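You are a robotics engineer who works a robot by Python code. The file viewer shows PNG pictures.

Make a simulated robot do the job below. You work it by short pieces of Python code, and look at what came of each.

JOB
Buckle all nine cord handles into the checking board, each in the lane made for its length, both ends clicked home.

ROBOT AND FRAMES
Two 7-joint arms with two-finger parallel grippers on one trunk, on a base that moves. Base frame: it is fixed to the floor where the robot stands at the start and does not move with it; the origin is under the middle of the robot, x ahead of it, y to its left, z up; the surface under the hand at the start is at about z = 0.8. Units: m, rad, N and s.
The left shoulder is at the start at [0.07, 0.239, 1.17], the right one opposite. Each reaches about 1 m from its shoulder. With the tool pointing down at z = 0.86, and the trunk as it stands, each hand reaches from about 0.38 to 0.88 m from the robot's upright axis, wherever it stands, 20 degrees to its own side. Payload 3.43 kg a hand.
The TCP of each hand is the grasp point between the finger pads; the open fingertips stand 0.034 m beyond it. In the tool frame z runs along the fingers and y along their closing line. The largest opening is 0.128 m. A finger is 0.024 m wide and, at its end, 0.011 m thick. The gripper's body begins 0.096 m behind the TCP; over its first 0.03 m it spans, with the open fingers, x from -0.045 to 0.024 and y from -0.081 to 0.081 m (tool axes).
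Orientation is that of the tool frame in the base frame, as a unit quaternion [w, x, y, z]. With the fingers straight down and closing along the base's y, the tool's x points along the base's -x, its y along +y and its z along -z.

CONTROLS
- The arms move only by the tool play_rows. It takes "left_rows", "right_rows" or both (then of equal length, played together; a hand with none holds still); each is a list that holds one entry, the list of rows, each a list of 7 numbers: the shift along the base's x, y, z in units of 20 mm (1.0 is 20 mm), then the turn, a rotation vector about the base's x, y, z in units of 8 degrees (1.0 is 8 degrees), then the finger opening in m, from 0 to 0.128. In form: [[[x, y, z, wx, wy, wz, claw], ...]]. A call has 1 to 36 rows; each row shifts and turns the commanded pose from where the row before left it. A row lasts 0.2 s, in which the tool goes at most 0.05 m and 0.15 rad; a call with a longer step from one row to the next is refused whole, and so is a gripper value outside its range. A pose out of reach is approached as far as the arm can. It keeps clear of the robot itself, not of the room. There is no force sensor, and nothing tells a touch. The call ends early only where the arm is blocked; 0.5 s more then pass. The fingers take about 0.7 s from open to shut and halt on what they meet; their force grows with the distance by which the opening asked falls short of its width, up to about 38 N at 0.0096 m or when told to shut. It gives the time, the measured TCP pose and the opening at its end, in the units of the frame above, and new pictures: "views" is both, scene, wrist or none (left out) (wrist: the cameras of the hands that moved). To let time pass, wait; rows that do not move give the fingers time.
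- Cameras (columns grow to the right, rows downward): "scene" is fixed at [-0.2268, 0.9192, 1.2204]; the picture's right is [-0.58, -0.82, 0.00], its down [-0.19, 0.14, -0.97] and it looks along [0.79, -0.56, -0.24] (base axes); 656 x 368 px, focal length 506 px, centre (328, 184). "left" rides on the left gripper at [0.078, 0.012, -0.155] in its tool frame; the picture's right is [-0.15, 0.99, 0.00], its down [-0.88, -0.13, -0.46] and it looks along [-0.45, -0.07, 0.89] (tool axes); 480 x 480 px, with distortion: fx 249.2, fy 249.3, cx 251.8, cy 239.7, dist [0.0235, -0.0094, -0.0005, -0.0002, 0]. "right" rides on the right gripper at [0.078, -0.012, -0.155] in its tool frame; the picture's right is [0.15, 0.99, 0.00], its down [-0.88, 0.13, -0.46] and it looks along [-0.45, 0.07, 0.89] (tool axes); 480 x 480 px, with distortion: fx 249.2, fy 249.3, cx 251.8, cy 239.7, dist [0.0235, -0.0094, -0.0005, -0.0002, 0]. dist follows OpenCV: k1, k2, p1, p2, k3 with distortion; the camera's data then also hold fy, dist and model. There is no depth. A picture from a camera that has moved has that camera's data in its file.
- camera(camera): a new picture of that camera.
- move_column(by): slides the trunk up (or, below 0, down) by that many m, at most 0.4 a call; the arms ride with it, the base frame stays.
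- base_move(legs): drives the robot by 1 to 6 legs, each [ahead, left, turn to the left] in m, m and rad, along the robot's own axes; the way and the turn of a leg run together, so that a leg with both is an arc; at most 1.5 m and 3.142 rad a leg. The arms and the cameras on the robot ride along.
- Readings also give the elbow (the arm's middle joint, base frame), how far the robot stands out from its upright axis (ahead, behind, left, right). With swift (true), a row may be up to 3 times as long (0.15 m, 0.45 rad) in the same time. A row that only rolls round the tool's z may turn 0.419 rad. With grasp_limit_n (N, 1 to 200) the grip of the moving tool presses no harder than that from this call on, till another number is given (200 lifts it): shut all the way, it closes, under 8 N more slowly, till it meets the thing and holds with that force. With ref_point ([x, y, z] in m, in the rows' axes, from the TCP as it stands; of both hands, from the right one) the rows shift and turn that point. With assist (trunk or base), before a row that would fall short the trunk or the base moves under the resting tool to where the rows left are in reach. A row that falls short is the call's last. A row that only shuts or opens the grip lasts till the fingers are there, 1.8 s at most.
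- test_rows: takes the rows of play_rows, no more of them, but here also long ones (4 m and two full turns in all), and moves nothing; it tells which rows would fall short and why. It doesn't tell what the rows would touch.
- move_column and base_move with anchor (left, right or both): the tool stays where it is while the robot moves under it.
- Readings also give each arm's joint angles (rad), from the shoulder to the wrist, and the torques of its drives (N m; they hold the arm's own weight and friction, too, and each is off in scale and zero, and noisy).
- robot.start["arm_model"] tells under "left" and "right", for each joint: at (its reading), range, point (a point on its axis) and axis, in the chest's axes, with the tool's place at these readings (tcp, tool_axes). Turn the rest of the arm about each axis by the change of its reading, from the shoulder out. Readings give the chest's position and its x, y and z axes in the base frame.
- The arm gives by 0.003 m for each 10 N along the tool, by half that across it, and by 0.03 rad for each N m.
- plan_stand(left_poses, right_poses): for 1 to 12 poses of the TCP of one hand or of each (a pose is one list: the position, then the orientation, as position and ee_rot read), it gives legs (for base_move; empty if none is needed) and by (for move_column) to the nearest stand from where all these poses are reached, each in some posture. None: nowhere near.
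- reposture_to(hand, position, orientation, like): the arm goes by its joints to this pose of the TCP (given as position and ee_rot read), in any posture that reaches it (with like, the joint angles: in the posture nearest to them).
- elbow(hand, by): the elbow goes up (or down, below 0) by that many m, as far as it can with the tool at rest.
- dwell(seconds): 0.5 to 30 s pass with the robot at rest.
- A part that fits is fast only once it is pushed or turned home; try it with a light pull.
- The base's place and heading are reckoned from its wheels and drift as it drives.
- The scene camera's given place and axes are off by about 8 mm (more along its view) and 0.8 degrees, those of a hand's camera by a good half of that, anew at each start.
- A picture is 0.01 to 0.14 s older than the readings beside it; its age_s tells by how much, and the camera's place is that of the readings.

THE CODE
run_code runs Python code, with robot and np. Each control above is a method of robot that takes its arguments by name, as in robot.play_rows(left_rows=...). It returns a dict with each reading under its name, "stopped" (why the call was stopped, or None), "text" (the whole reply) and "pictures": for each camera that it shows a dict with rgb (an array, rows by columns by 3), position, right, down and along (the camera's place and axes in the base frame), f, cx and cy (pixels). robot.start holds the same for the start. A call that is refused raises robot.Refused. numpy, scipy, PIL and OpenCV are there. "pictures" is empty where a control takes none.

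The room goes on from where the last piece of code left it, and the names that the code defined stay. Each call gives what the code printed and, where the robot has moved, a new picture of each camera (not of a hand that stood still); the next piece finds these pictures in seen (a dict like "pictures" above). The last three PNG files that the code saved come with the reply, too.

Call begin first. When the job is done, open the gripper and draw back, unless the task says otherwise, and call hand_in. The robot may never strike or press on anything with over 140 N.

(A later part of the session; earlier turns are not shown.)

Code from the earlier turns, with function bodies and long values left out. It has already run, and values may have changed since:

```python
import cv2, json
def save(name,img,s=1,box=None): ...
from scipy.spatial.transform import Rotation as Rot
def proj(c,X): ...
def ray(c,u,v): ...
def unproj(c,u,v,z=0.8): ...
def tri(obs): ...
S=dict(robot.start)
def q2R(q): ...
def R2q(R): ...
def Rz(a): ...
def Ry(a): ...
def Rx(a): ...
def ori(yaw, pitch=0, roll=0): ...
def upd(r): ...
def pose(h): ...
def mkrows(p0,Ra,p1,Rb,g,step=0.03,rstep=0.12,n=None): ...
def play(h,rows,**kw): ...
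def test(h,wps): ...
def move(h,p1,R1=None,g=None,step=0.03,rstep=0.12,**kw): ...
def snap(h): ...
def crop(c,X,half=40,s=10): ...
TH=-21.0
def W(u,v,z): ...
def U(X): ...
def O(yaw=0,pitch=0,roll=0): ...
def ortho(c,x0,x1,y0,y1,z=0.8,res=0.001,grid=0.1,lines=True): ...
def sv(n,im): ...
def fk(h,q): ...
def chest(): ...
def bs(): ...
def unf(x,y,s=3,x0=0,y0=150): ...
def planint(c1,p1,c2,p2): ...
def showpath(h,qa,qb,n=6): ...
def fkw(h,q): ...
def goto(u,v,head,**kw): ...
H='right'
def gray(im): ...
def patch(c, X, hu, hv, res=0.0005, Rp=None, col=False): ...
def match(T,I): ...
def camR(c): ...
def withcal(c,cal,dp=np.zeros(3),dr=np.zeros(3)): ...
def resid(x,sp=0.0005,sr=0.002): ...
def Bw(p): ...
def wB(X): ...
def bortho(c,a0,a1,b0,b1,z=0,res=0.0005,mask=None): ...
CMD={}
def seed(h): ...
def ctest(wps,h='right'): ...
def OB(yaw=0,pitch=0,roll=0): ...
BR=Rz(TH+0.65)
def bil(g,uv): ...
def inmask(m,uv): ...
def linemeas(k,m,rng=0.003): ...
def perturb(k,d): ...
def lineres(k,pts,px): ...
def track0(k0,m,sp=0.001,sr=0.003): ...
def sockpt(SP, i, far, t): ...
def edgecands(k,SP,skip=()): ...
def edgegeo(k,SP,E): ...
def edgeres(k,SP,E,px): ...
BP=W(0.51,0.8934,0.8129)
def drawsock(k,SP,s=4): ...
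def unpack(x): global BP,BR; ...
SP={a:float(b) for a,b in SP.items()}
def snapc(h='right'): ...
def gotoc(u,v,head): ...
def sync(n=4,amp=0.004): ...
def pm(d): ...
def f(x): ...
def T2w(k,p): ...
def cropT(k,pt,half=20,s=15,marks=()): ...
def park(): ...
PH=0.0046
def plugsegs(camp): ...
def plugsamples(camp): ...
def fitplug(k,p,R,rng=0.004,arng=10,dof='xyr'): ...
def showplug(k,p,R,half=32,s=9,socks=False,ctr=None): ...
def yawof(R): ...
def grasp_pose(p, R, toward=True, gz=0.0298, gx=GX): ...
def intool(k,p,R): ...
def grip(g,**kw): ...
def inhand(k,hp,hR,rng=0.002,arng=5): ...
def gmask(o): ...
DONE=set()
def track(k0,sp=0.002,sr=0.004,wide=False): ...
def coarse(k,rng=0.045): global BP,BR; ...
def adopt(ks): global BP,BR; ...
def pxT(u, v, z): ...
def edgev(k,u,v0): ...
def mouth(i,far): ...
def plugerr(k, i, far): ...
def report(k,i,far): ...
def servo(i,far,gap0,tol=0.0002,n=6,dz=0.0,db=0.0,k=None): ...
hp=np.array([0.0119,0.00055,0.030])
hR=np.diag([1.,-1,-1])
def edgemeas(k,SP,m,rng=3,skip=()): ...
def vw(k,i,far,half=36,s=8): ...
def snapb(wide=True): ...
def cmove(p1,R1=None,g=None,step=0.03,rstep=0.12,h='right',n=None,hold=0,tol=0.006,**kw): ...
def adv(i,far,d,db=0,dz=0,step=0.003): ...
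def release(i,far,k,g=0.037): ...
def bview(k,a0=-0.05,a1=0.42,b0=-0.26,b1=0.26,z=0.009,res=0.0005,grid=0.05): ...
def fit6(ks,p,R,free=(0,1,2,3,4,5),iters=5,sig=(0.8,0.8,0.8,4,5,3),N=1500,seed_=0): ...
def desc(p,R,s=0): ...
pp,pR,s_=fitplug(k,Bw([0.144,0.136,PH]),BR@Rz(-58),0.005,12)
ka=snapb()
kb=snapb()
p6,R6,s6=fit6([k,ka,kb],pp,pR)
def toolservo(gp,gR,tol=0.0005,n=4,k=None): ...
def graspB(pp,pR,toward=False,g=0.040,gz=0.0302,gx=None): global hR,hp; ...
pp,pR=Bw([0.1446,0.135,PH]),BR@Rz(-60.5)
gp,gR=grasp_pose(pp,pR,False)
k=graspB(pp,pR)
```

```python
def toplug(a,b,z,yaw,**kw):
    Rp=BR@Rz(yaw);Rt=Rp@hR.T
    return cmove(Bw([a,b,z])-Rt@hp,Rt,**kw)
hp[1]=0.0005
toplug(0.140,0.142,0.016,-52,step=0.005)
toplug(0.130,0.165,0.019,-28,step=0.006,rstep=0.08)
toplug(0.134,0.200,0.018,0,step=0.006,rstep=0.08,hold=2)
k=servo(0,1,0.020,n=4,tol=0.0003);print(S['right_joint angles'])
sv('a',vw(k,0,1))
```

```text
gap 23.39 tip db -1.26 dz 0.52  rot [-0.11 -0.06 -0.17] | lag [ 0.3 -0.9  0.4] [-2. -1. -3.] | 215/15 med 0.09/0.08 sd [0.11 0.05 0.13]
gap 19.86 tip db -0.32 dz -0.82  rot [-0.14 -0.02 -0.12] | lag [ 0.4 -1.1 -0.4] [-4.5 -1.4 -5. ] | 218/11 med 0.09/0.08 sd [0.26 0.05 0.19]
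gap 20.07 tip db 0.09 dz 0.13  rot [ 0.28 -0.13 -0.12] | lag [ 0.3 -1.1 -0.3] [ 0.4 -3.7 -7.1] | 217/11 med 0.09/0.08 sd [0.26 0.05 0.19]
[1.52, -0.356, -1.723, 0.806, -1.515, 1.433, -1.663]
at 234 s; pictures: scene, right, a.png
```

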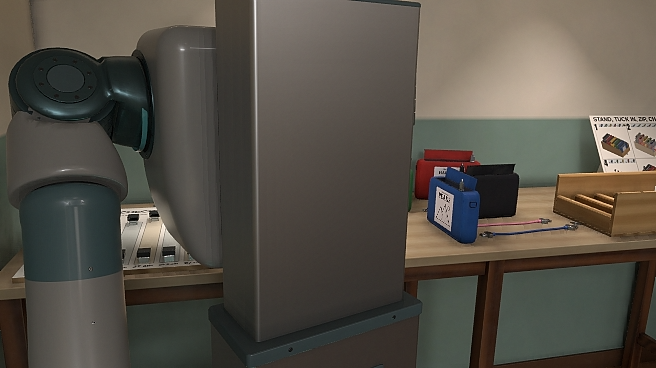

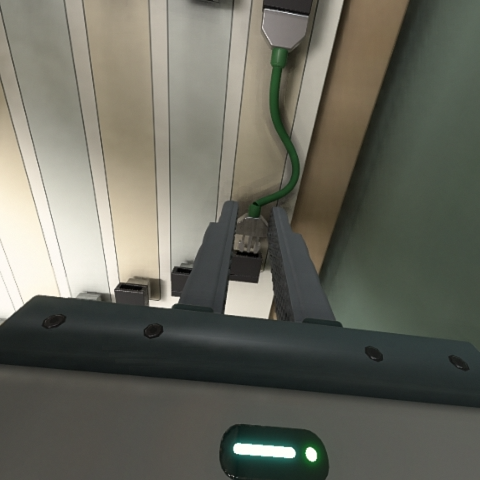

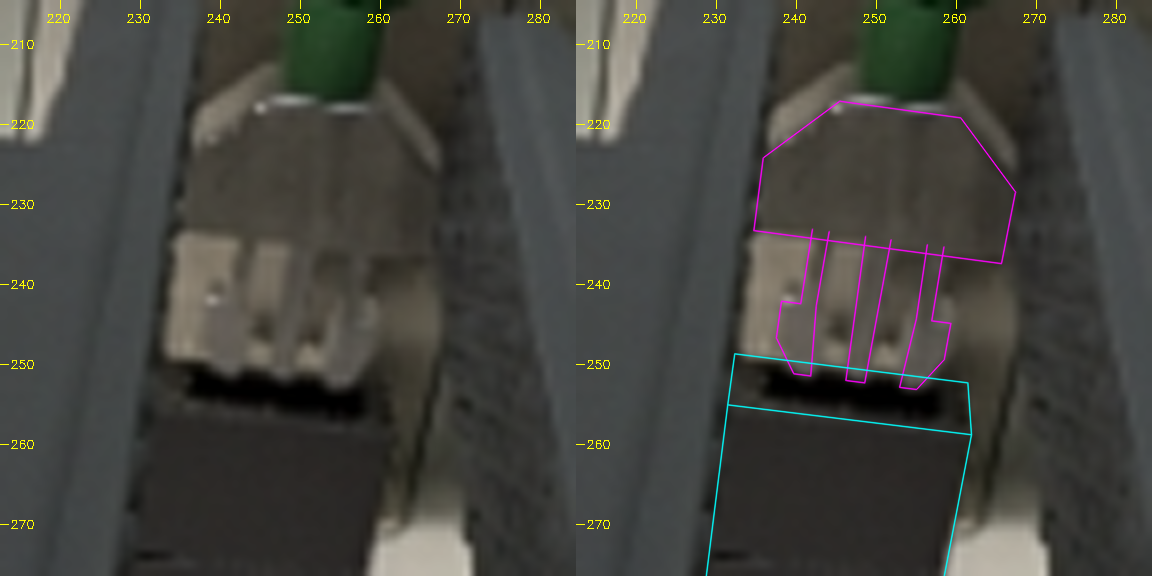

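```python
def insert(i,far,k):
    sg=1 if far else -1;lag0=(BR.T@k['d'][:3])[0]
    lagf=lambda k:-((BR.T@k['d'][:3])[0]-lag0)*sg
    ims=[]
    for d in(0.005,0.005):
        k=adv(i,far,d)
        if lagf(k)>0.0032:
            print('CAUGHT at the mouth');sv('a',vw(k,i,far));return k,False
    ims.append(vw(k,i,far,26,7))
    for d in(0.007,0.005,0.004,0.003,0.003):
        k=adv(i,far,d);gap=plugerr(k,i,far)[0]
        if gap<0.0008 and lagf(k)>0.005:break
        if lagf(k)>0.012:break
    ims.append(vw(k,i,far,26,7));g0=gap
    if gap>0.0008:
        print('NOT HOME');sv('a',np.vstack(ims));return k,False
    k=adv(i,far,-(lagf(k)+0.0045));gap=plugerr(k,i,far)[0];ims.append(vw(k,i,far,26,7))
    ok=gap-g0<0.0012 and lagf(k)<-0.0025
    print('pull test',ok,'gap change',(gap-g0)*1e3,'lag',lagf(k)*1e3);sv('a',np.vstack(ims));return k,ok
k,ok=insert(0,1,k)
```

```text
gap 15.31 tip db -0.11 dz 0.32  rot [ 0.26 -0.09 -0.12] | lag [ 0.  -1.3 -0.1] [ 0.1 -3.  -7.2] | 218/12 med 0.08/0.08 sd [0.24 0.05 0.18]
   torq [28.93, -2.21, 7.27, -1.76, -0.13, -0.08, 0.06] 0.0248
gap 12.00 tip db 0.22 dz 0.18  rot [0.14 0.6  0.02] | lag [-1.3 -1.   0.1] [-2.   9.1 -4.7] | 218/9 med 0.09/0.07 sd [0.28 0.05 0.19]
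   torq [30.95, -0.11, 7.33, -3.01, -1.02, -0.21, -0.08] 0.0248
gap 6.89 tip db 0.26 dz 0.13  rot [0.09 0.7  0.03] | lag [-3.1 -0.9  0.1] [-2.8 10.9 -4.5] | 215/13 med 0.09/0.10 sd [0.31 0.05 0.2 ]
   torq [31.09, 0.47, 6.55, -3.82, -1.48, -0.6, -0.14] 0.0248
gap 5.53 tip db 0.35 dz 0.06  rot [-0.12  1.16  0.04] | lag [-6.5 -0.7  0.3] [-6.6 18.8 -4.3] | 215/18 med 0.09/0.12 sd [0.3  0.05 0.21]
   torq [33.79, 4.22, 4.78, -5.97, -2.99, -1.61, -0.16] 0.0248
gap 4.51 tip db 0.47 dz 0.06  rot [-0.24  1.6   0.06] | lag [-9.3 -0.6  0.5] [-8.7 26.5 -3.8] | 218/20 med 0.09/0.10 sd [0.28 0.05 0.2 ]
   torq [34.8, 7.23, 5.1, -8.1, -4.47, -2.58, -0.24] 0.0248
gap 0.33 tip db 0.38 dz -0.29  rot [-0.14  1.6   0.06] | lag [-8.1 -0.7  0.2] [-6.9 26.6 -3.8] | 209/22 med 0.08/0.08 sd [0.26 0.05 0.2 ]
   torq [35.86, 7.09, 4.76, -7.7, -4.35, -2.44, -0.14] 0.0248
gap 0.35 tip db 0.35 dz -0.10  rot [ 0.39 -0.08  0.02] | lag [ 3.9 -1.  -0.5] [ 2.4 -2.8 -4.6] | 208/22 med 0.09/0.10 sd [0.28 0.05 0.2 ]
   torq [29.05, -3.15, 7.16, 0.12, 1.13, 1.01, 0.1] 0.0248
pull test True gap change 0.017977210647085462 lag -3.5916836168369284
at 242 s; pictures: scene, right, a.png
```

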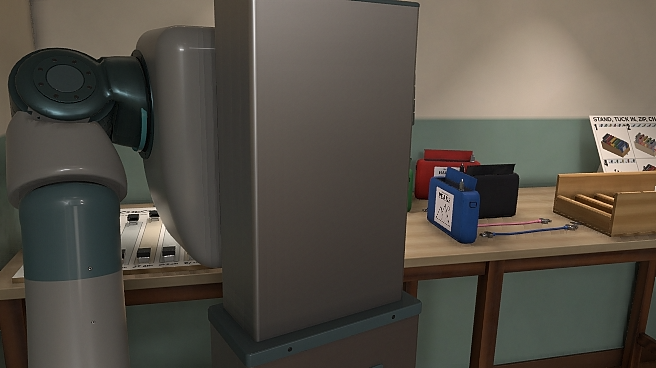

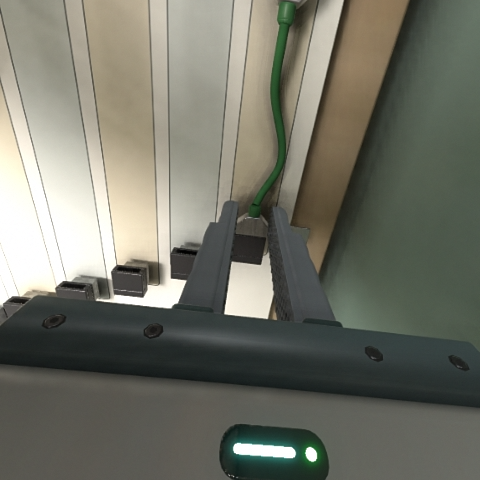

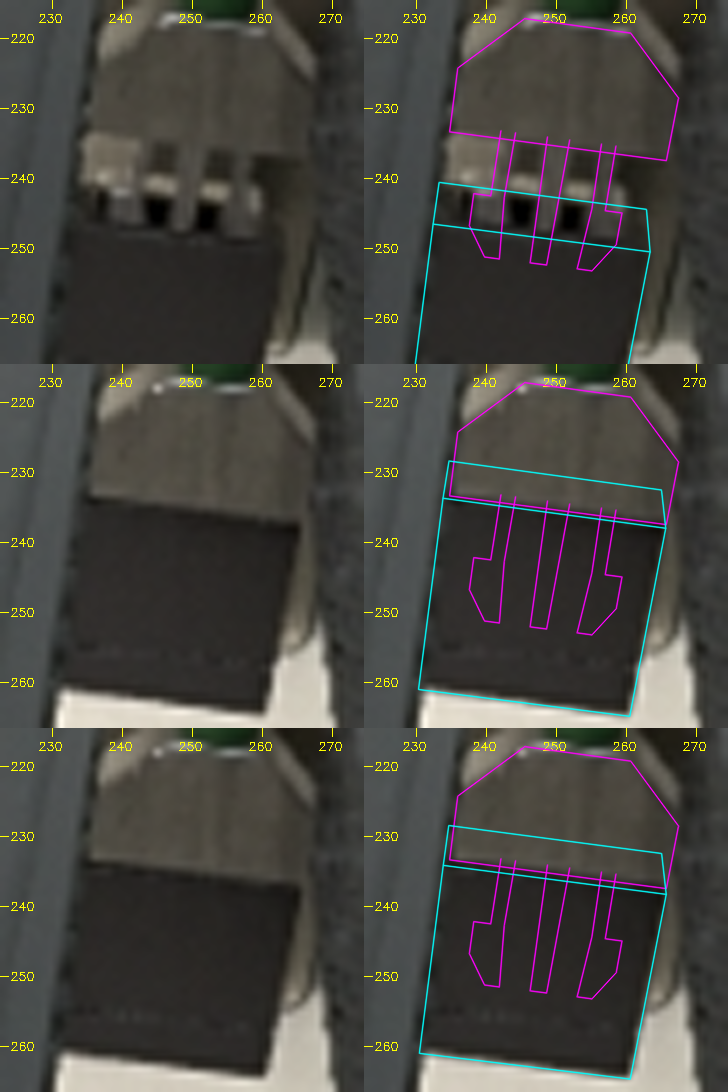

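```python
release(0,1,k)
cmove(Bw([0.12,0.12,0.15]),OB(0),g=0.10,hold=2);k=snapb()
sv('a',bview(k,-0.04,0.24,0.03,0.25,z=0.02,res=0.0004,grid=0.02))
cmove(W(0.58,0.80,1.18),O(0),g=0.128)
gotoc(0.15,-0.15,0)
print(U(CMD[H][0]))
cmove(W(0.80,-0.05,1.16),O(0),hold=2);sync();o1=snapc();bs()
sv('b',ortho(o1,0.55,1.05,-0.3,0.3,0.807,0.0005,0.05))
```

```text
base u,v,head [ 0.1491 -0.1468] 0.9464771704211898 out [0.544, 0.299, 0.326, 0.44] elbows [-0.0192  0.1249  0.8087] [ 0.596  -0.5072  1.3389]
[ 0.6302 -0.1816  1.18  ]
sync [-1.0197 -0.552   1.5631  6.0955 -2.0878 -1.2451] tcp-cam [-0.2524  0.6508  1.0238  1.2128 -0.343   1.2641]
base u,v,head [ 0.1491 -0.1468] 0.9464771704211898 out [0.707, 0.299, 0.327, 0.301] elbows [-0.0218  0.125   0.8076] [ 0.6204 -0.3288  1.3164]
at 260 s; pictures: scene, right, left, a.png, b.png
```

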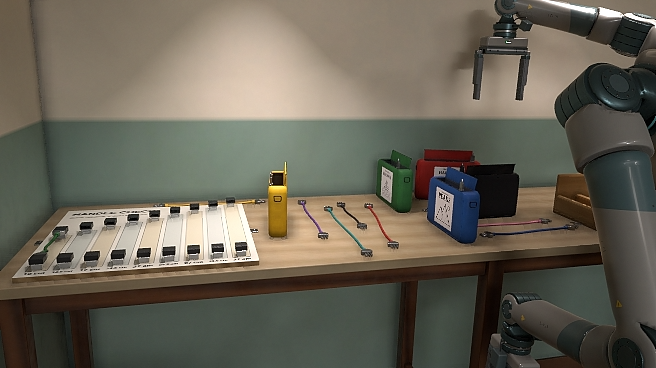

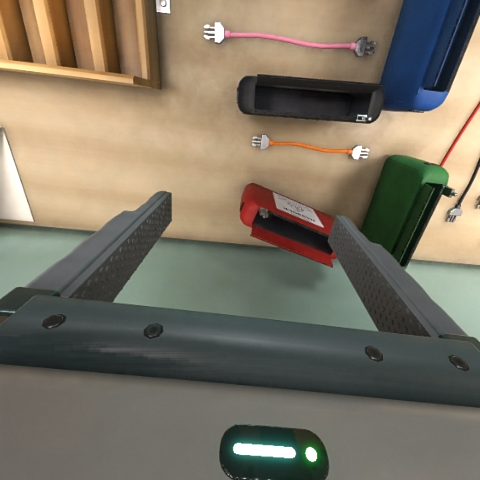

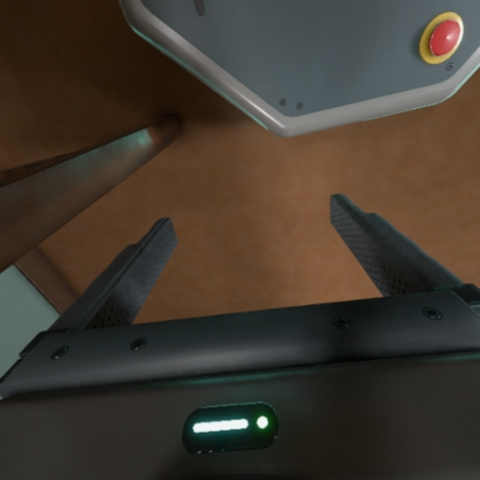

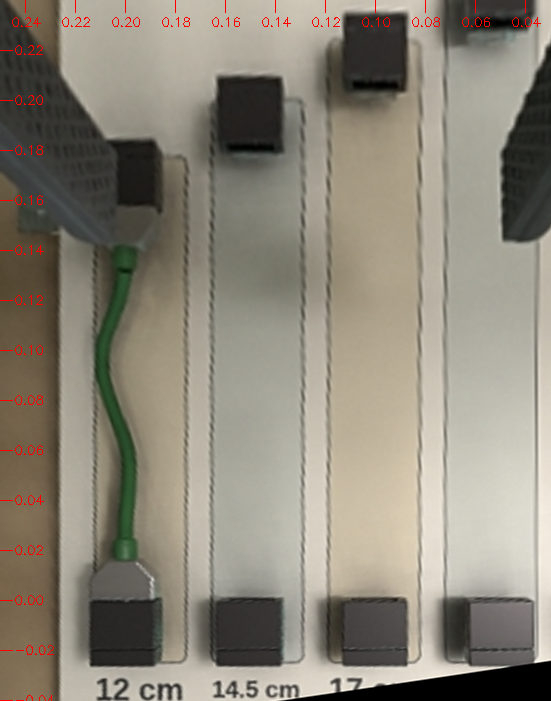

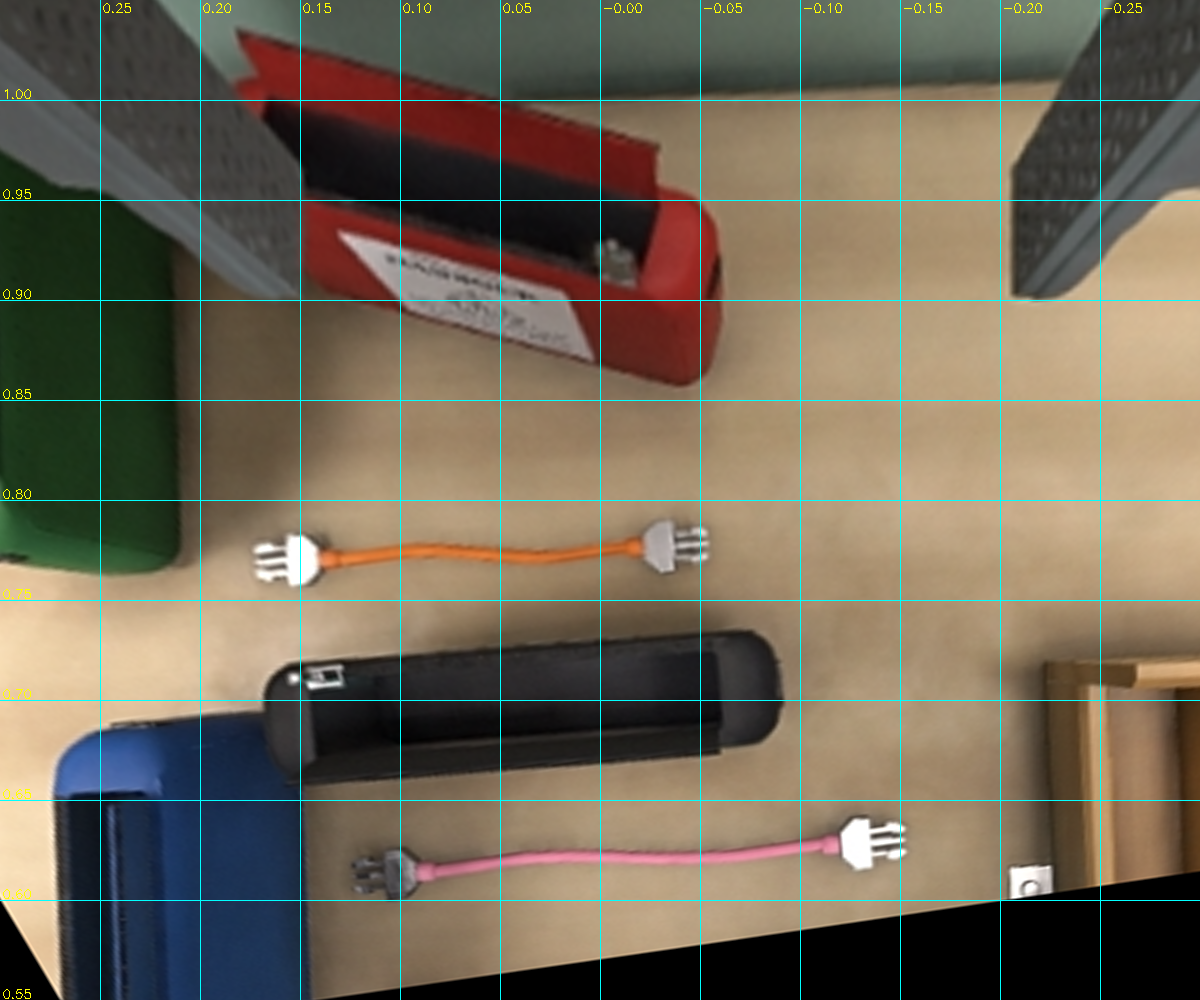

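```python
pp,pR,s_=fitplug(o1,W(0.777,-0.037,0.8068),Rz(TH-88),0.004,8);print(U(pp),yawof(pR)-TH,s_)
yw=yawof(pR)-TH+180
def leanpose(pp,pR,pitch,back=0.004,clear=0.0015,zt=0.8022):
    Rt=ori(yawof(pR)+180,pitch);c=pp-pR[:,0]*back;c[2]=zt+clear
    return c-Rt@[0.012,0.0002,0.034],Rt
gp,gR=leanpose(pp,pR,55);out=pR[:,0]
wp=[(gp+out*0.09+[0,0,0.25],ori(yawof(pR)+180,20)),(gp+out*0.07+[0,0,0.15],gR),(gp+out*0.06+[0,0,0.04],gR),(gp,gR)]
print(ctest(wp))
```

```text
[ 0.7769 -0.0369  0.8068] -86.82000000000001 1.9551576212959034
right hand would fall short: row 1, 2, 3, 4 (row 1: joint 7 at its end (1 is at the shoulder); short by 0.038 m and 0.524 rad; another posture of the arm reaches the last pose; with assist the robot looks for a place from which the rows are in reach)
at 260 s; pictures: scene
```

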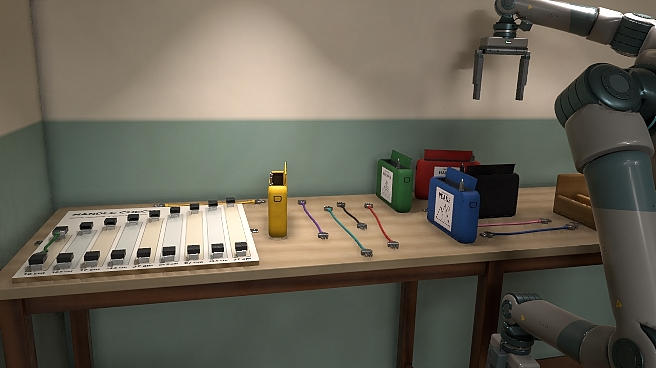

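```python
def leanpose(pp,pR,pitch,back=0.004,clear=0.0015,zt=0.8022):
    Rt=ori(yawof(pR),-pitch);c=pp-pR[:,0]*back;c[2]=zt+clear
    return c-Rt@[-0.012,0.0002,0.034],Rt
gp,gR=leanpose(pp,pR,50);out=pR[:,0]
wp=[(gp+out*0.09+[0,0,0.28],ori(yawof(pR),-10)),(gp+out*0.07+[0,0,0.17],gR),(gp+out*0.055+[0,0,0.04],gR),(gp,gR),(gp+out*0.15+[0,0,0.01],gR)]
t=ctest(wp);print(t)
if 'every' in t:
    cmove(*wp[0],g=0.036);cmove(*wp[1],hold=1);bs();o2=snapc();cmove(*wp[2],step=0.015,hold=2);bs();o3=snapc()
    p1,R1,s_=fitplug(o3,pp,pR,0.004,6);print(U(p1),yawof(R1)-TH,s_,(o3['tp']-CMD[H][0])*1e3)
    sv('a',showplug(o3,p1,R1));save('b.png',np.hstack([o2['rgb'][:340],o3['rgb'][:340]]),2)
```

```text
every row is in reach
base u,v,head [ 0.1491 -0.1468] 0.9464771704211898 out [0.704, 0.299, 0.326, 0.518] elbows [-0.0218  0.125   0.8076] [ 0.6019 -0.5766  1.13  ]
base u,v,head [ 0.1491 -0.1468] 0.9464771704211898 out [0.704, 0.299, 0.326, 0.498] elbows [-0.0199  0.1258  0.8088] [ 0.594  -0.561   1.0581]
[ 0.7785 -0.0373  0.8068] -87.5 2.3154353008015467 [0.2931 1.7387 2.6238]
at 268 s; pictures: scene, right, a.png, b.png
```

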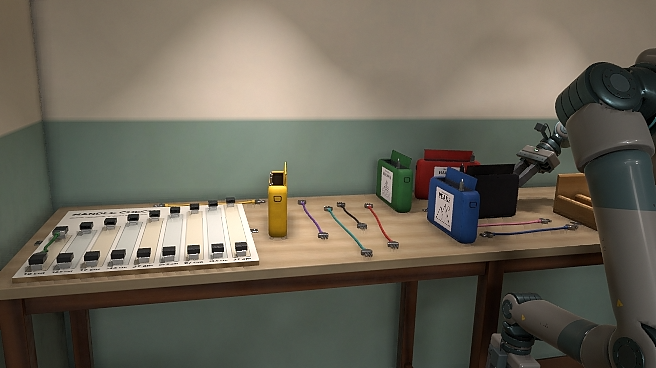

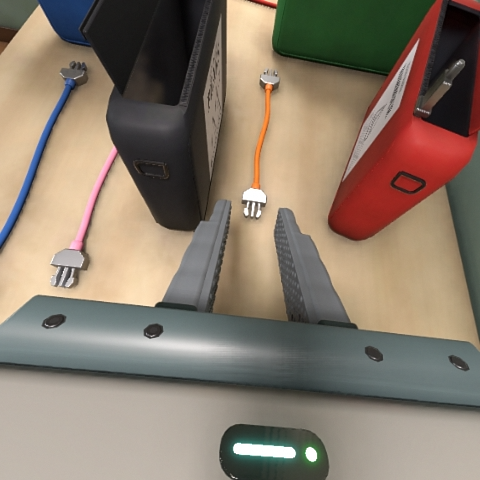

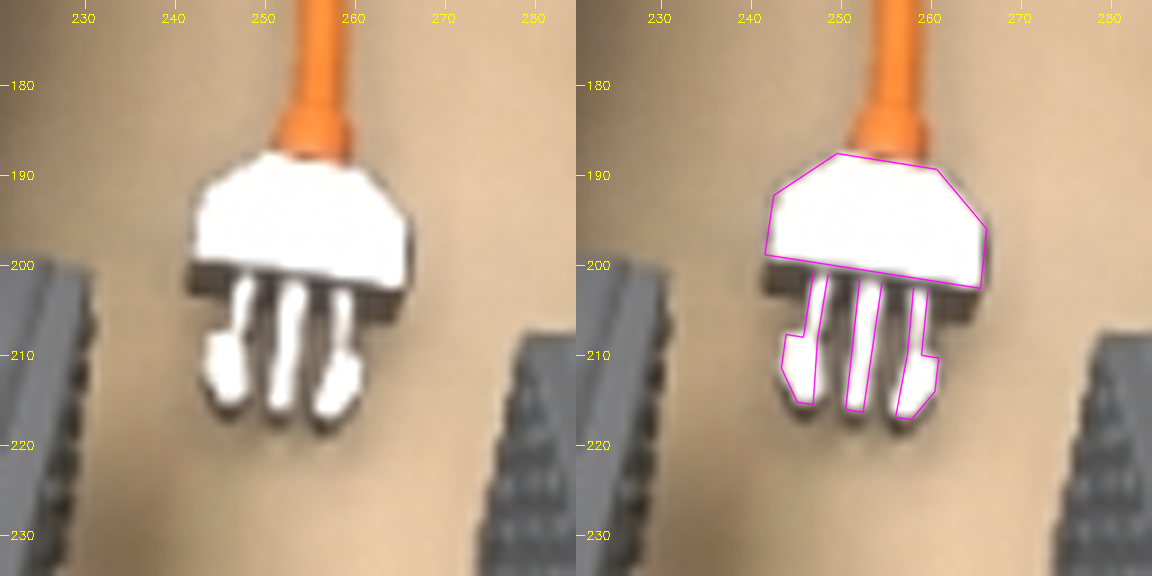

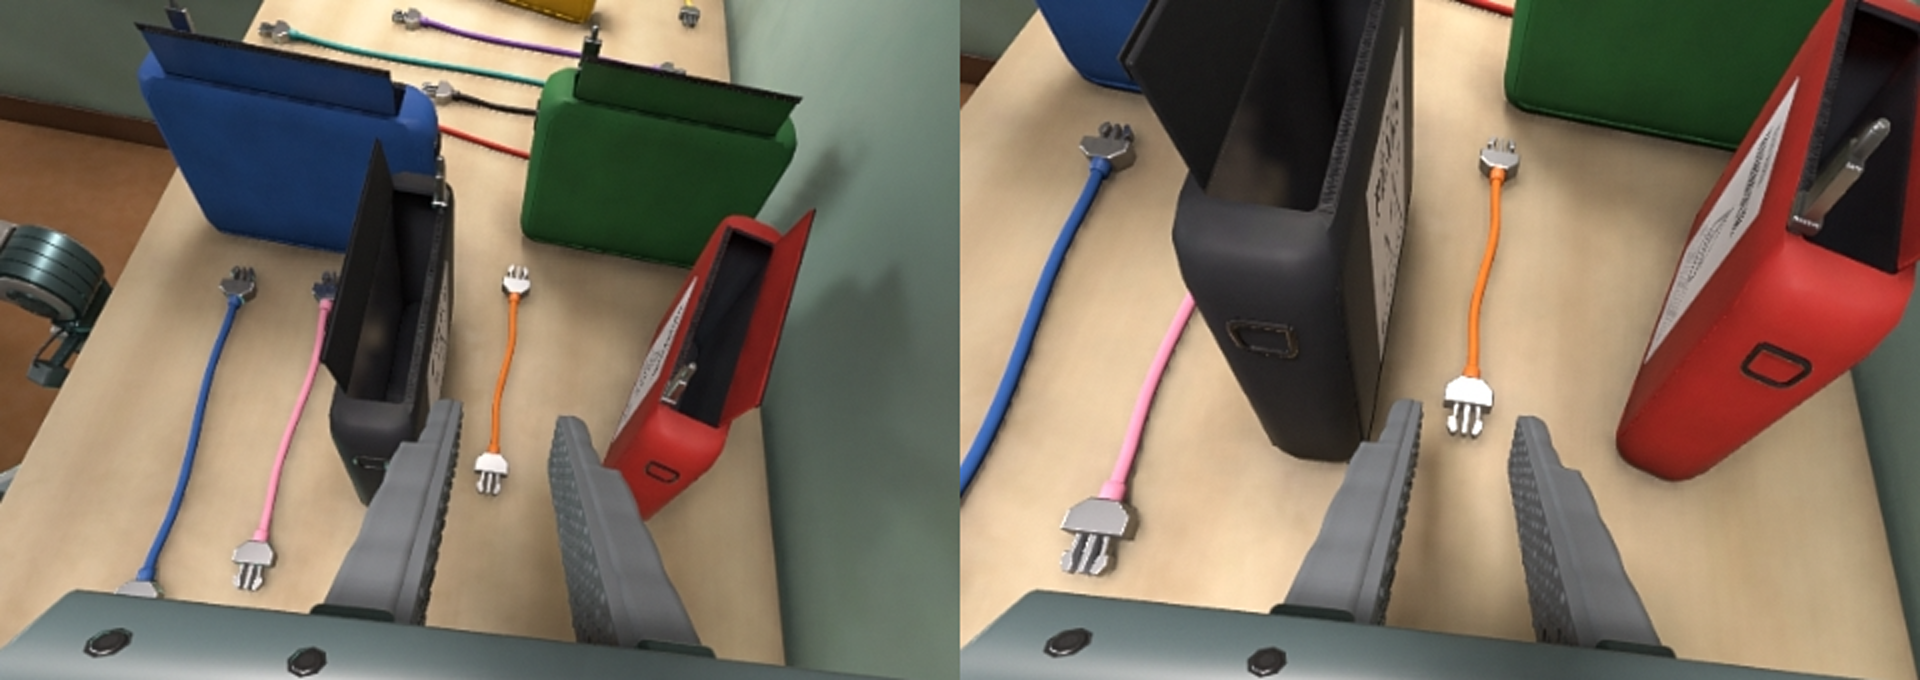

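```python
r=upd(robot.elbow(hand='right',by=0.12));bs()
def meas():
    k=snapc();m=(k['tp']+pose(H)[0])/2;return k,m
k,m=meas();print((m-CMD[H][0])*1e3)
pp,pR,s_=fitplug(k,p1,R1,0.003,5);gp,gR=leanpose(pp,pR,50)
off=k['tp']-CMD[H][0];off[2]=m[2]-CMD[H][0][2]
cmove(gp-off+out*0.008+[0,0,0.012],gR,step=0.01,hold=2);k,m=meas();print((m-CMD[H][0])*1e3)
pp,pR,s_=fitplug(k,pp,pR,0.003,5);gp,gR=leanpose(pp,pR,50);i0=showplug(k,pp,pR,40,6);j0=k['rgb'][:340]
off2=k['tp']-CMD[H][0];off2[2]=(off[2]+m[2]-CMD[H][0][2])/2
cmove(gp-off2,gR,step=0.005,hold=2);k,m=meas();print((m-gp)*1e3)
print(grip(0.0));k=snapc();bs()
sv('a',np.vstack([i0,showplug(k,pp,pR,40,6)]))
```

```text
base u,v,head [ 0.1491 -0.1468] 0.9464771704211898 out [0.704, 0.299, 0.326, 0.486] elbows [-0.0201  0.1262  0.8066] [ 0.62   -0.5384  1.1794]
[0.6191 1.2871 1.9896]
[0.9219 3.0448 0.926 ]
[ 0.9678 -1.2161 -0.7633]
0.0249
base u,v,head [ 0.1491 -0.1468] 0.9464771704211898 out [0.703, 0.299, 0.326, 0.438] elbows [-0.0201  0.1262  0.8066] [ 0.6362 -0.4907  1.1438]
at 274 s; pictures: scene, right, a.png
```

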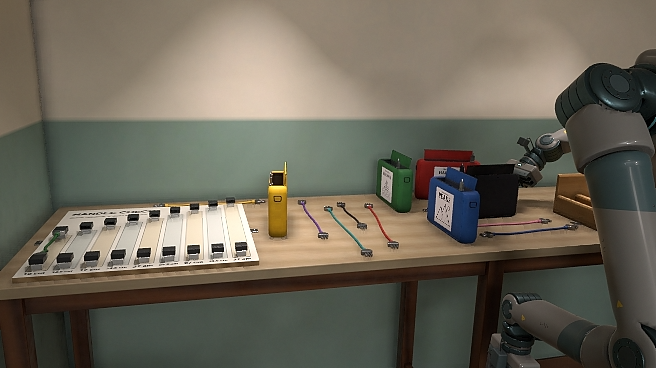

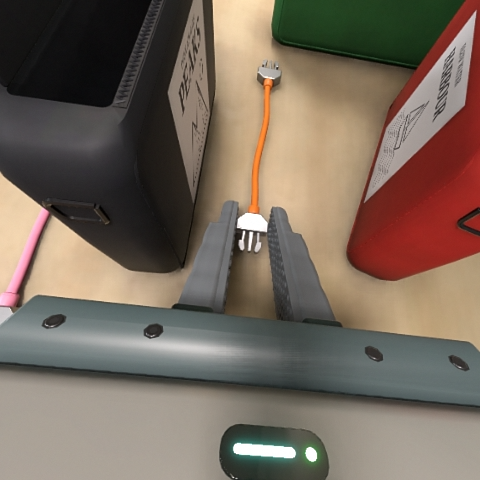

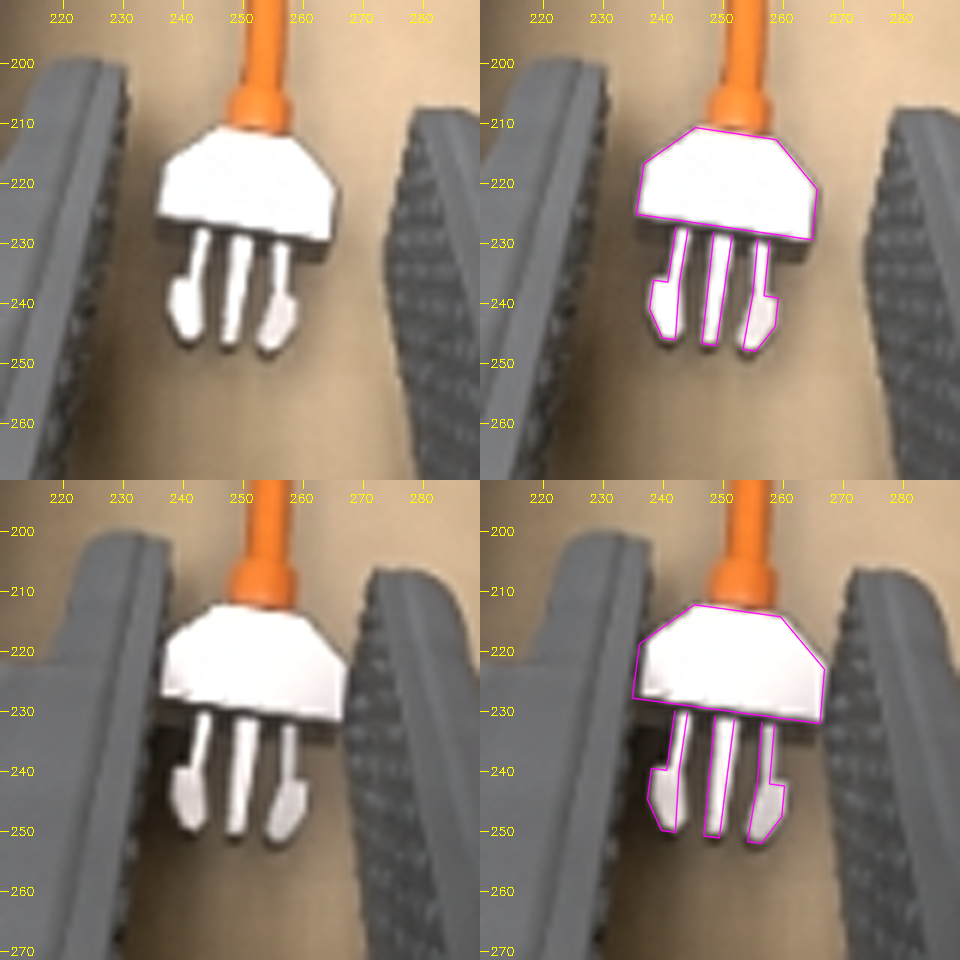

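```python
p0=CMD[H][0].copy();side=np.cross([0,0,1],out)
cmove(p0+out*0.04+side*0.004+[0,0,0.006],step=0.008)
cmove(p0+out*0.09+side*0.034+[0,0,0.006],step=0.008)
cmove(p0+out*0.09+side*0.034+[0,0,0.0005],step=0.004,hold=1)
grip(0.04);pp=pp+out*0.09+side*0.034
cmove(CMD[H][0]+[0,0,0.05],step=0.012)
cmove(CMD[H][0]+[0,0,0.09])
gp,gR=grasp_pose(pp,pR,False)
cmove(gp+[0,0,0.14],gR,hold=2);k=snapc();bs()
pp,pR,s_=fitplug(k,pp,pR,0.006,15);print(U(pp),yawof(pR)-TH,s_)
sv('a',showplug(k,pp,pR));sv('b',ortho(k,0.6,1.0,-0.3,0.2,0.807,0.0005,0.05))
```

```text
base u,v,head [ 0.1491 -0.1468] 0.9464771704211898 out [0.737, 0.299, 0.327, 0.312] elbows [-0.0209  0.1246  0.8058] [ 0.6175 -0.3569  1.331 ]
[ 0.8176 -0.1252  0.8068] -84.96 2.4210859032077643
at 284 s; pictures: scene, right, a.png, b.png
```

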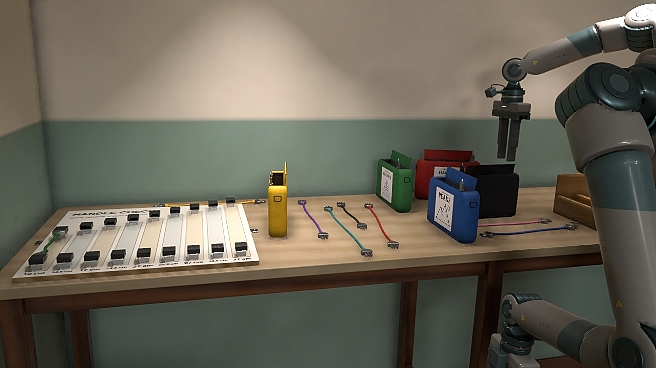

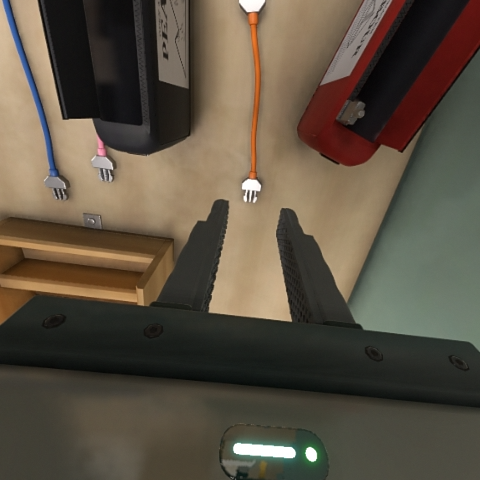

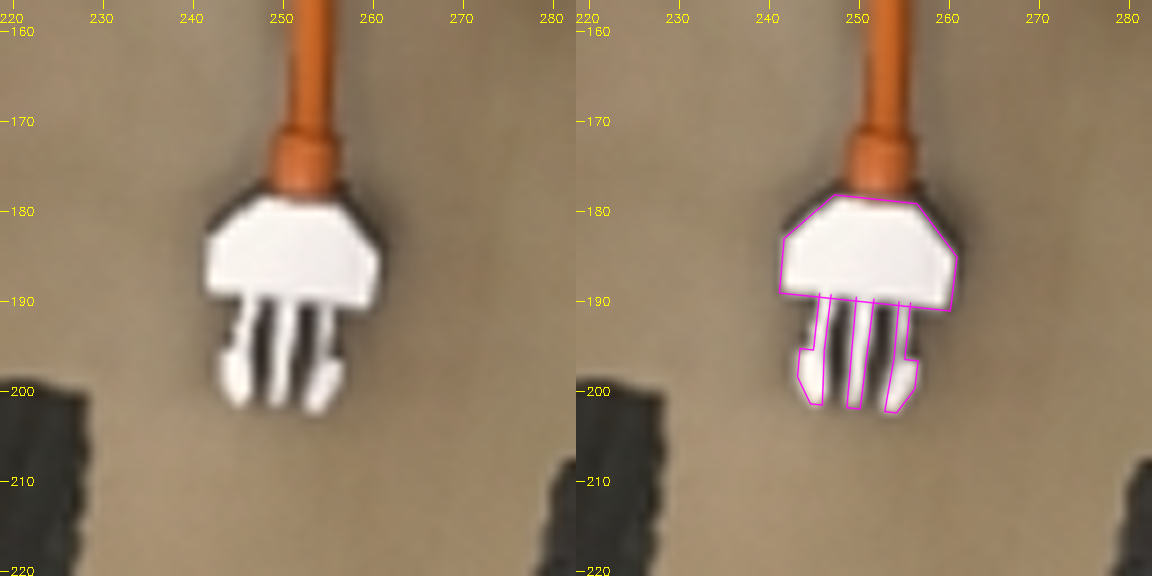

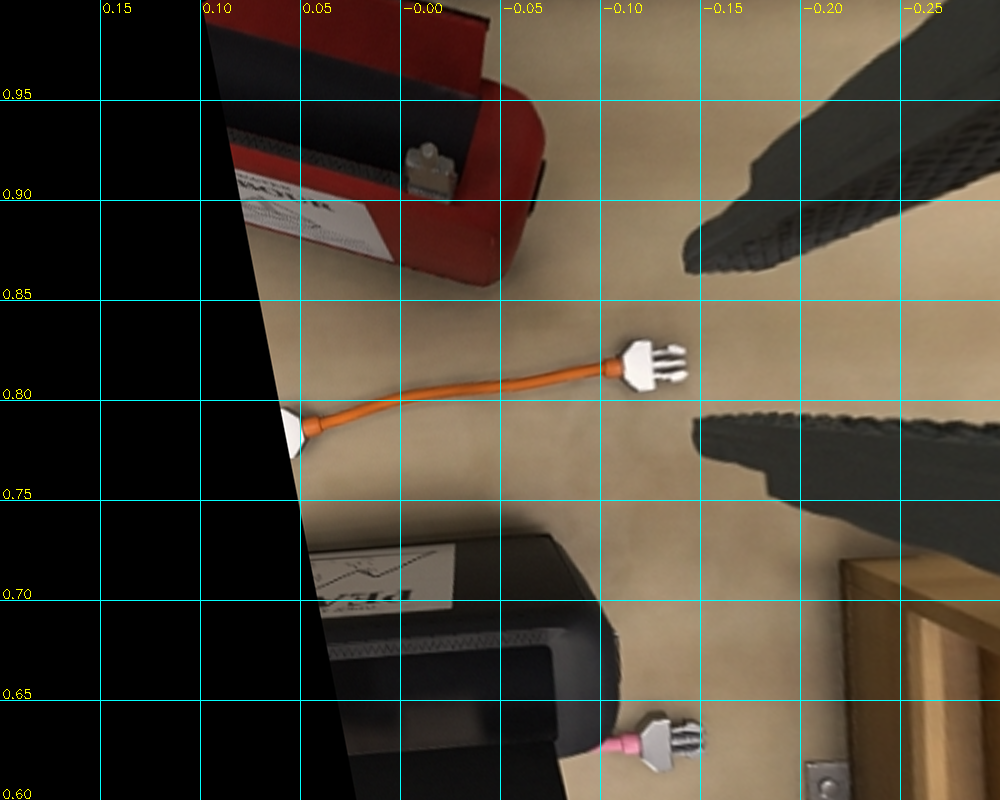

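```python
ZP=0.8066
def graspT(pp,pR,toward,g=0.040,gz=0.0302,lower=True):
    global hp,hR
    pp=pp.copy();pp[2]=ZP;gx=0.0126 if toward else 0.0134
    def gpose(pp,pR):
        gp,gR=grasp_pose(pp,pR,toward,gz,gx);return gp-gR@[0,0.0002,0],gR
    gp,gR=gpose(pp,pR);OF=[];RO=[];REL=[]
    def look():
        k=snapc();OF.extend([k['tp']-CMD[H][0],pose(H)[0]-CMD[H][0]]);RO.extend([Rot.from_matrix(q@CMD[H][1].T).as_rotvec() for q in(k['tR'],pose(H)[1])]);return k
    def smooth(k): # the picture with the averaged pose
        return perturb(k,np.r_[CMD[H][0]+np.mean(OF,0)-k['tp'],Rot.from_matrix(Rot.from_rotvec(np.mean(RO,0)).as_matrix()@CMD[H][1]@k['tR'].T).as_rotvec()])
    def go(dz):
        gp,gR=gpose(pp,pR);o=np.mean(OF,0) if OF else np.zeros(3);ro=np.mean(RO,0) if RO else np.zeros(3)
        cmove(gp-o+[0,0,dz],Rot.from_rotvec(-ro).as_matrix()@gR,g=g,step=0.02 if dz>0.02 else 0.006,hold=2)
    for dz,rng,ar in((0.03,0.004,8),(0.016,0.003,5),(0.008,0.002,5),(0.0,0.002,3)):
        go(dz);k=smooth(look());pp,pR,s=fitplug(k,pp,pR,rng,ar)
    a,b=intool(k,pp,pR);print('before',a*1e3,'off',np.mean(OF,0)*1e3,np.std(OF,0)*1e3)
    if abs(abs(a[0])-gx)>0.0006:
        go(0.0);k=smooth(look());pp,pR,s=fitplug(k,pp,pR,0.002,3);a,b=intool(k,pp,pR);print('again',a*1e3)
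    i0=showplug(k,pp,pR,28,7)
    print('opening',grip(0.0));play(H,[[0,0,0,0,0,0,0]]*2);k=smooth(look())
    p2,R2,s=fitplug(k,pp,pR,0.002,5);a,b=intool(k,p2,R2)
    hp=np.array([a[0],0.0002,a[2]]);hR=np.diag([1.,-1,-1]) if toward else np.diag([-1.,1,-1])
    print('in hand',a*1e3,'len check at',U(p2))
    sv('a',np.vstack([i0,showplug(k,T2w(k,hp),k['tR']@hR,28,7)]));return k
k=graspT(pp,pR,False)
```

```text
before [-13.5188   1.031   29.8277] off [1.1552 2.1056 1.0624] [0.813  0.7017 0.757 ]
opening 0.0248
in hand [-13.0748   0.555   29.5675] len check at [ 0.8175 -0.1262  0.8066]
at 290 s; pictures: scene, right, a.png
```

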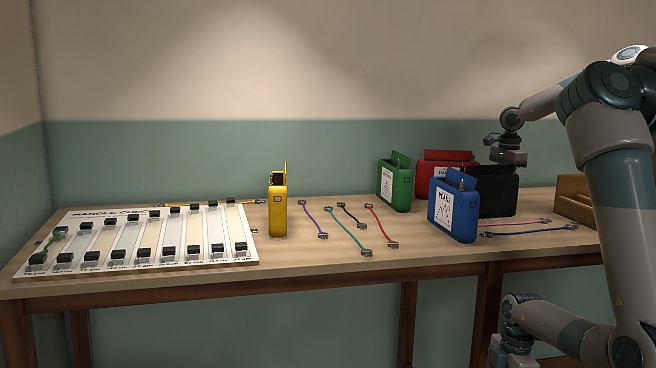

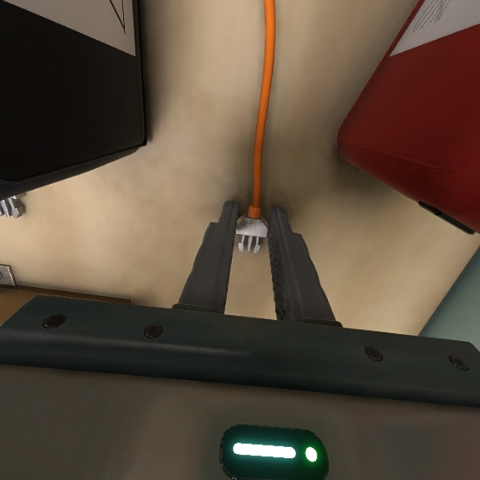

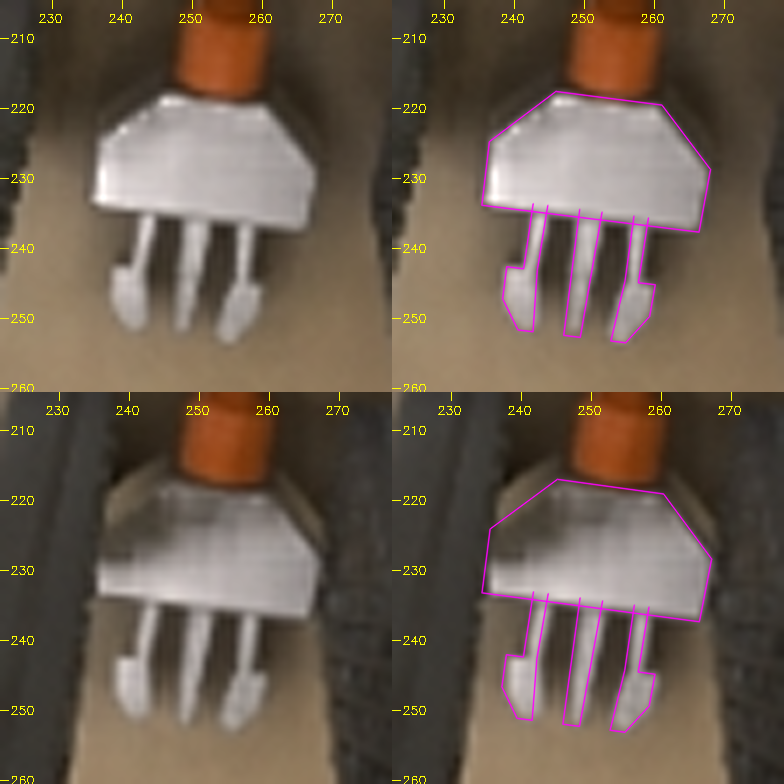

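```python
p0=CMD[H][0].copy()
cmove(p0+out*0.03+[0,0,0.06],step=0.012);cmove(p0+out*0.04+[0,0,0.2],step=0.012);cmove(p0+out*0.03+[0,0,0.40],step=0.02,hold=1)
# re-anchor the table frame
X0=W(0.628,-0.135,0);TH=TH+2.5;TO=X0-Rz(TH)@[0.612,-0.170,0]
def W(u,v,z): return TO+Rz(TH)@np.array([u,v,z],float)
def Wd(u,v,z): return Rz(TH)@np.array([u,v,z],float)
def U(X): return (np.asarray(X)-TO)@Rz(TH)
def ortho(c,x0,x1,y0,y1,z=0.8,res=0.001,grid=0.1,lines=True):
    xs=x1-np.arange(int(round((x1-x0)/res)))*res;ys=y1-np.arange(int(round((y1-y0)/res)))*res
    X=np.stack(list(np.meshgrid(xs,ys,indexing='ij'))+[np.full((len(xs),len(ys)),z)],-1)@Rz(TH).T+TO
    uv=proj(c,X).astype(np.float32)
    im=cv2.remap(c['rgb'],uv[...,0],uv[...,1],cv2.INTER_CUBIC)
    for gx in np.arange(np.ceil(x0/grid)*grid,x1,grid):
        r=int(round((x1-gx)/res)); cv2.line(im,(0,r),(im.shape[1] if lines else 10,r),(0,255,255),1); cv2.putText(im,'%.2f'%gx,(2,r-2),0,0.42,(255,255,0),1)
    for gy in np.arange(np.ceil(y0/grid)*grid,y1,grid):
        r=int(round((y1-gy)/res)); cv2.line(im,(r,0),(r,im.shape[0] if lines else 10),(0,255,255),1); cv2.putText(im,'%.2f'%gy,(r+2,12),0,0.42,(255,255,0),1)
    return im
def board_from_table():
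    global BP,BR
    BR=Rz(TH+0.65);BP=W(0.511,0.8934,0.813)
def table_from_board():
    global TH,TO
    TH=yawof(BR)-0.65;TO=BP-Rz(TH)@[0.511,0.8934,0];TO[2]=0
def findboard(yaw=0,z=1.06):
    board_from_table();k=snapc();coarse(k,0.05)
    k=snapb();print(k['info']);adopt([k]);k=snapb();print(k['info']);adopt([k]);table_from_board();bs();return k
bs()
cmove(W(0.66,-0.05,1.24),O(-90),step=0.02)
gotoc(0.07,-0.15,0);gotoc(0.08,0.64,18);print(U(CMD[H][0]))
```

```text
base u,v,head [ 0.1331 -0.1609] -1.5535228295788102 out [0.739, 0.299, 0.327, 0.318] elbows [-0.0224  0.1219  0.8102] [ 0.5477 -0.4016  1.4117]
base u,v,head [ 0.0677 -0.1482] -0.06383256223867306 out [0.593, 0.299, 0.327, 0.302] elbows [-0.0956  0.1277  0.8082] [ 0.447  -0.3248  1.4626]
base u,v,head [0.083  0.6327] 18.04163376389534 out [0.592, 0.299, 0.327, 0.303] elbows [-0.1582  0.8398  0.8075] [0.4939 0.5788 1.463 ]
[0.5412 0.9145 1.24  ]
at 312 s; pictures: scene, right, left
```

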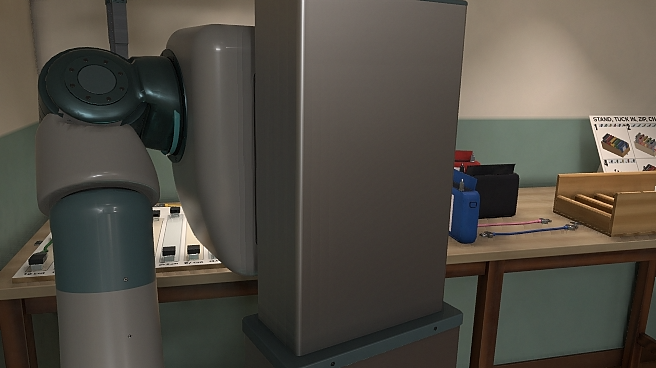

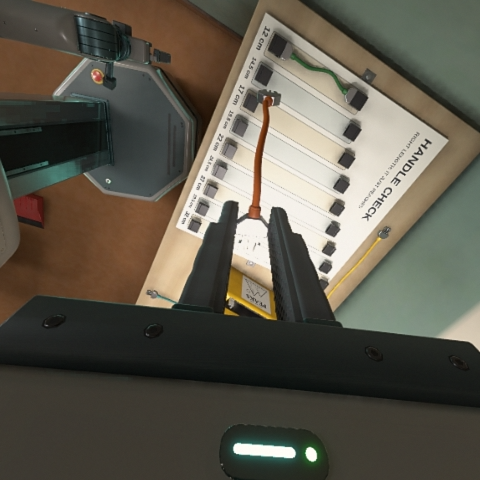

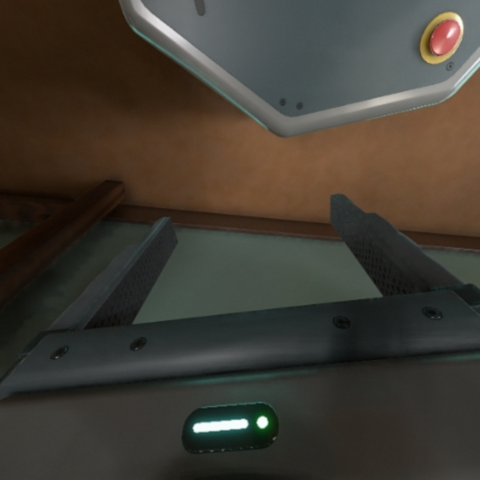

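```python
wp=[(W(0.62,0.92,1.15),O(-130)),(W(0.64,0.92,1.06),O(-179))]
print(ctest(wp))
cmove(*wp[0],step=0.02);cmove(*wp[1],step=0.02,hold=4);sync(2)
k=findboard();print(S['right_joint angles'])
sv('a',drawsock(k,SP,3)[:1000])
```

```text
every row is in reach
sync [ 2.4334 -0.67    0.8854 -2.2204  4.4601 -0.4953] tcp-cam [-1.7147 -0.1597  0.6293 -2.2516  0.2071  1.2584]
coarse (np.float64(-112.8794982618551), array([ 0.001 , -0.0035,  0.    ]), np.float64(-0.5))
lag [1.2 3.1 0.3] [-2.1  0.3  2.7] | 154/55 med 0.09/0.10 sd [0.74 0.7  0.28]
board [0.5107 0.8871 0.8127] -0.0026921641751869174
lag [0.4 0.1 0.1] [-2.5  1.9  0.1] | 154/54 med 0.08/0.11 sd [0.88 0.68 0.3 ]
board [0.5104 0.887  0.8127] -0.005947393984058635
base u,v,head [0.0865 0.6342] 18.582989598853235 out [0.721, 0.299, 0.327, 0.305] elbows [-0.1564  0.8381  0.8056] [0.5417 0.6168 1.3912]
[2.175, -0.119, -2.21, 1.251, -0.719, 1.225, 1.299]
at 321 s; pictures: scene, right, a.png
```

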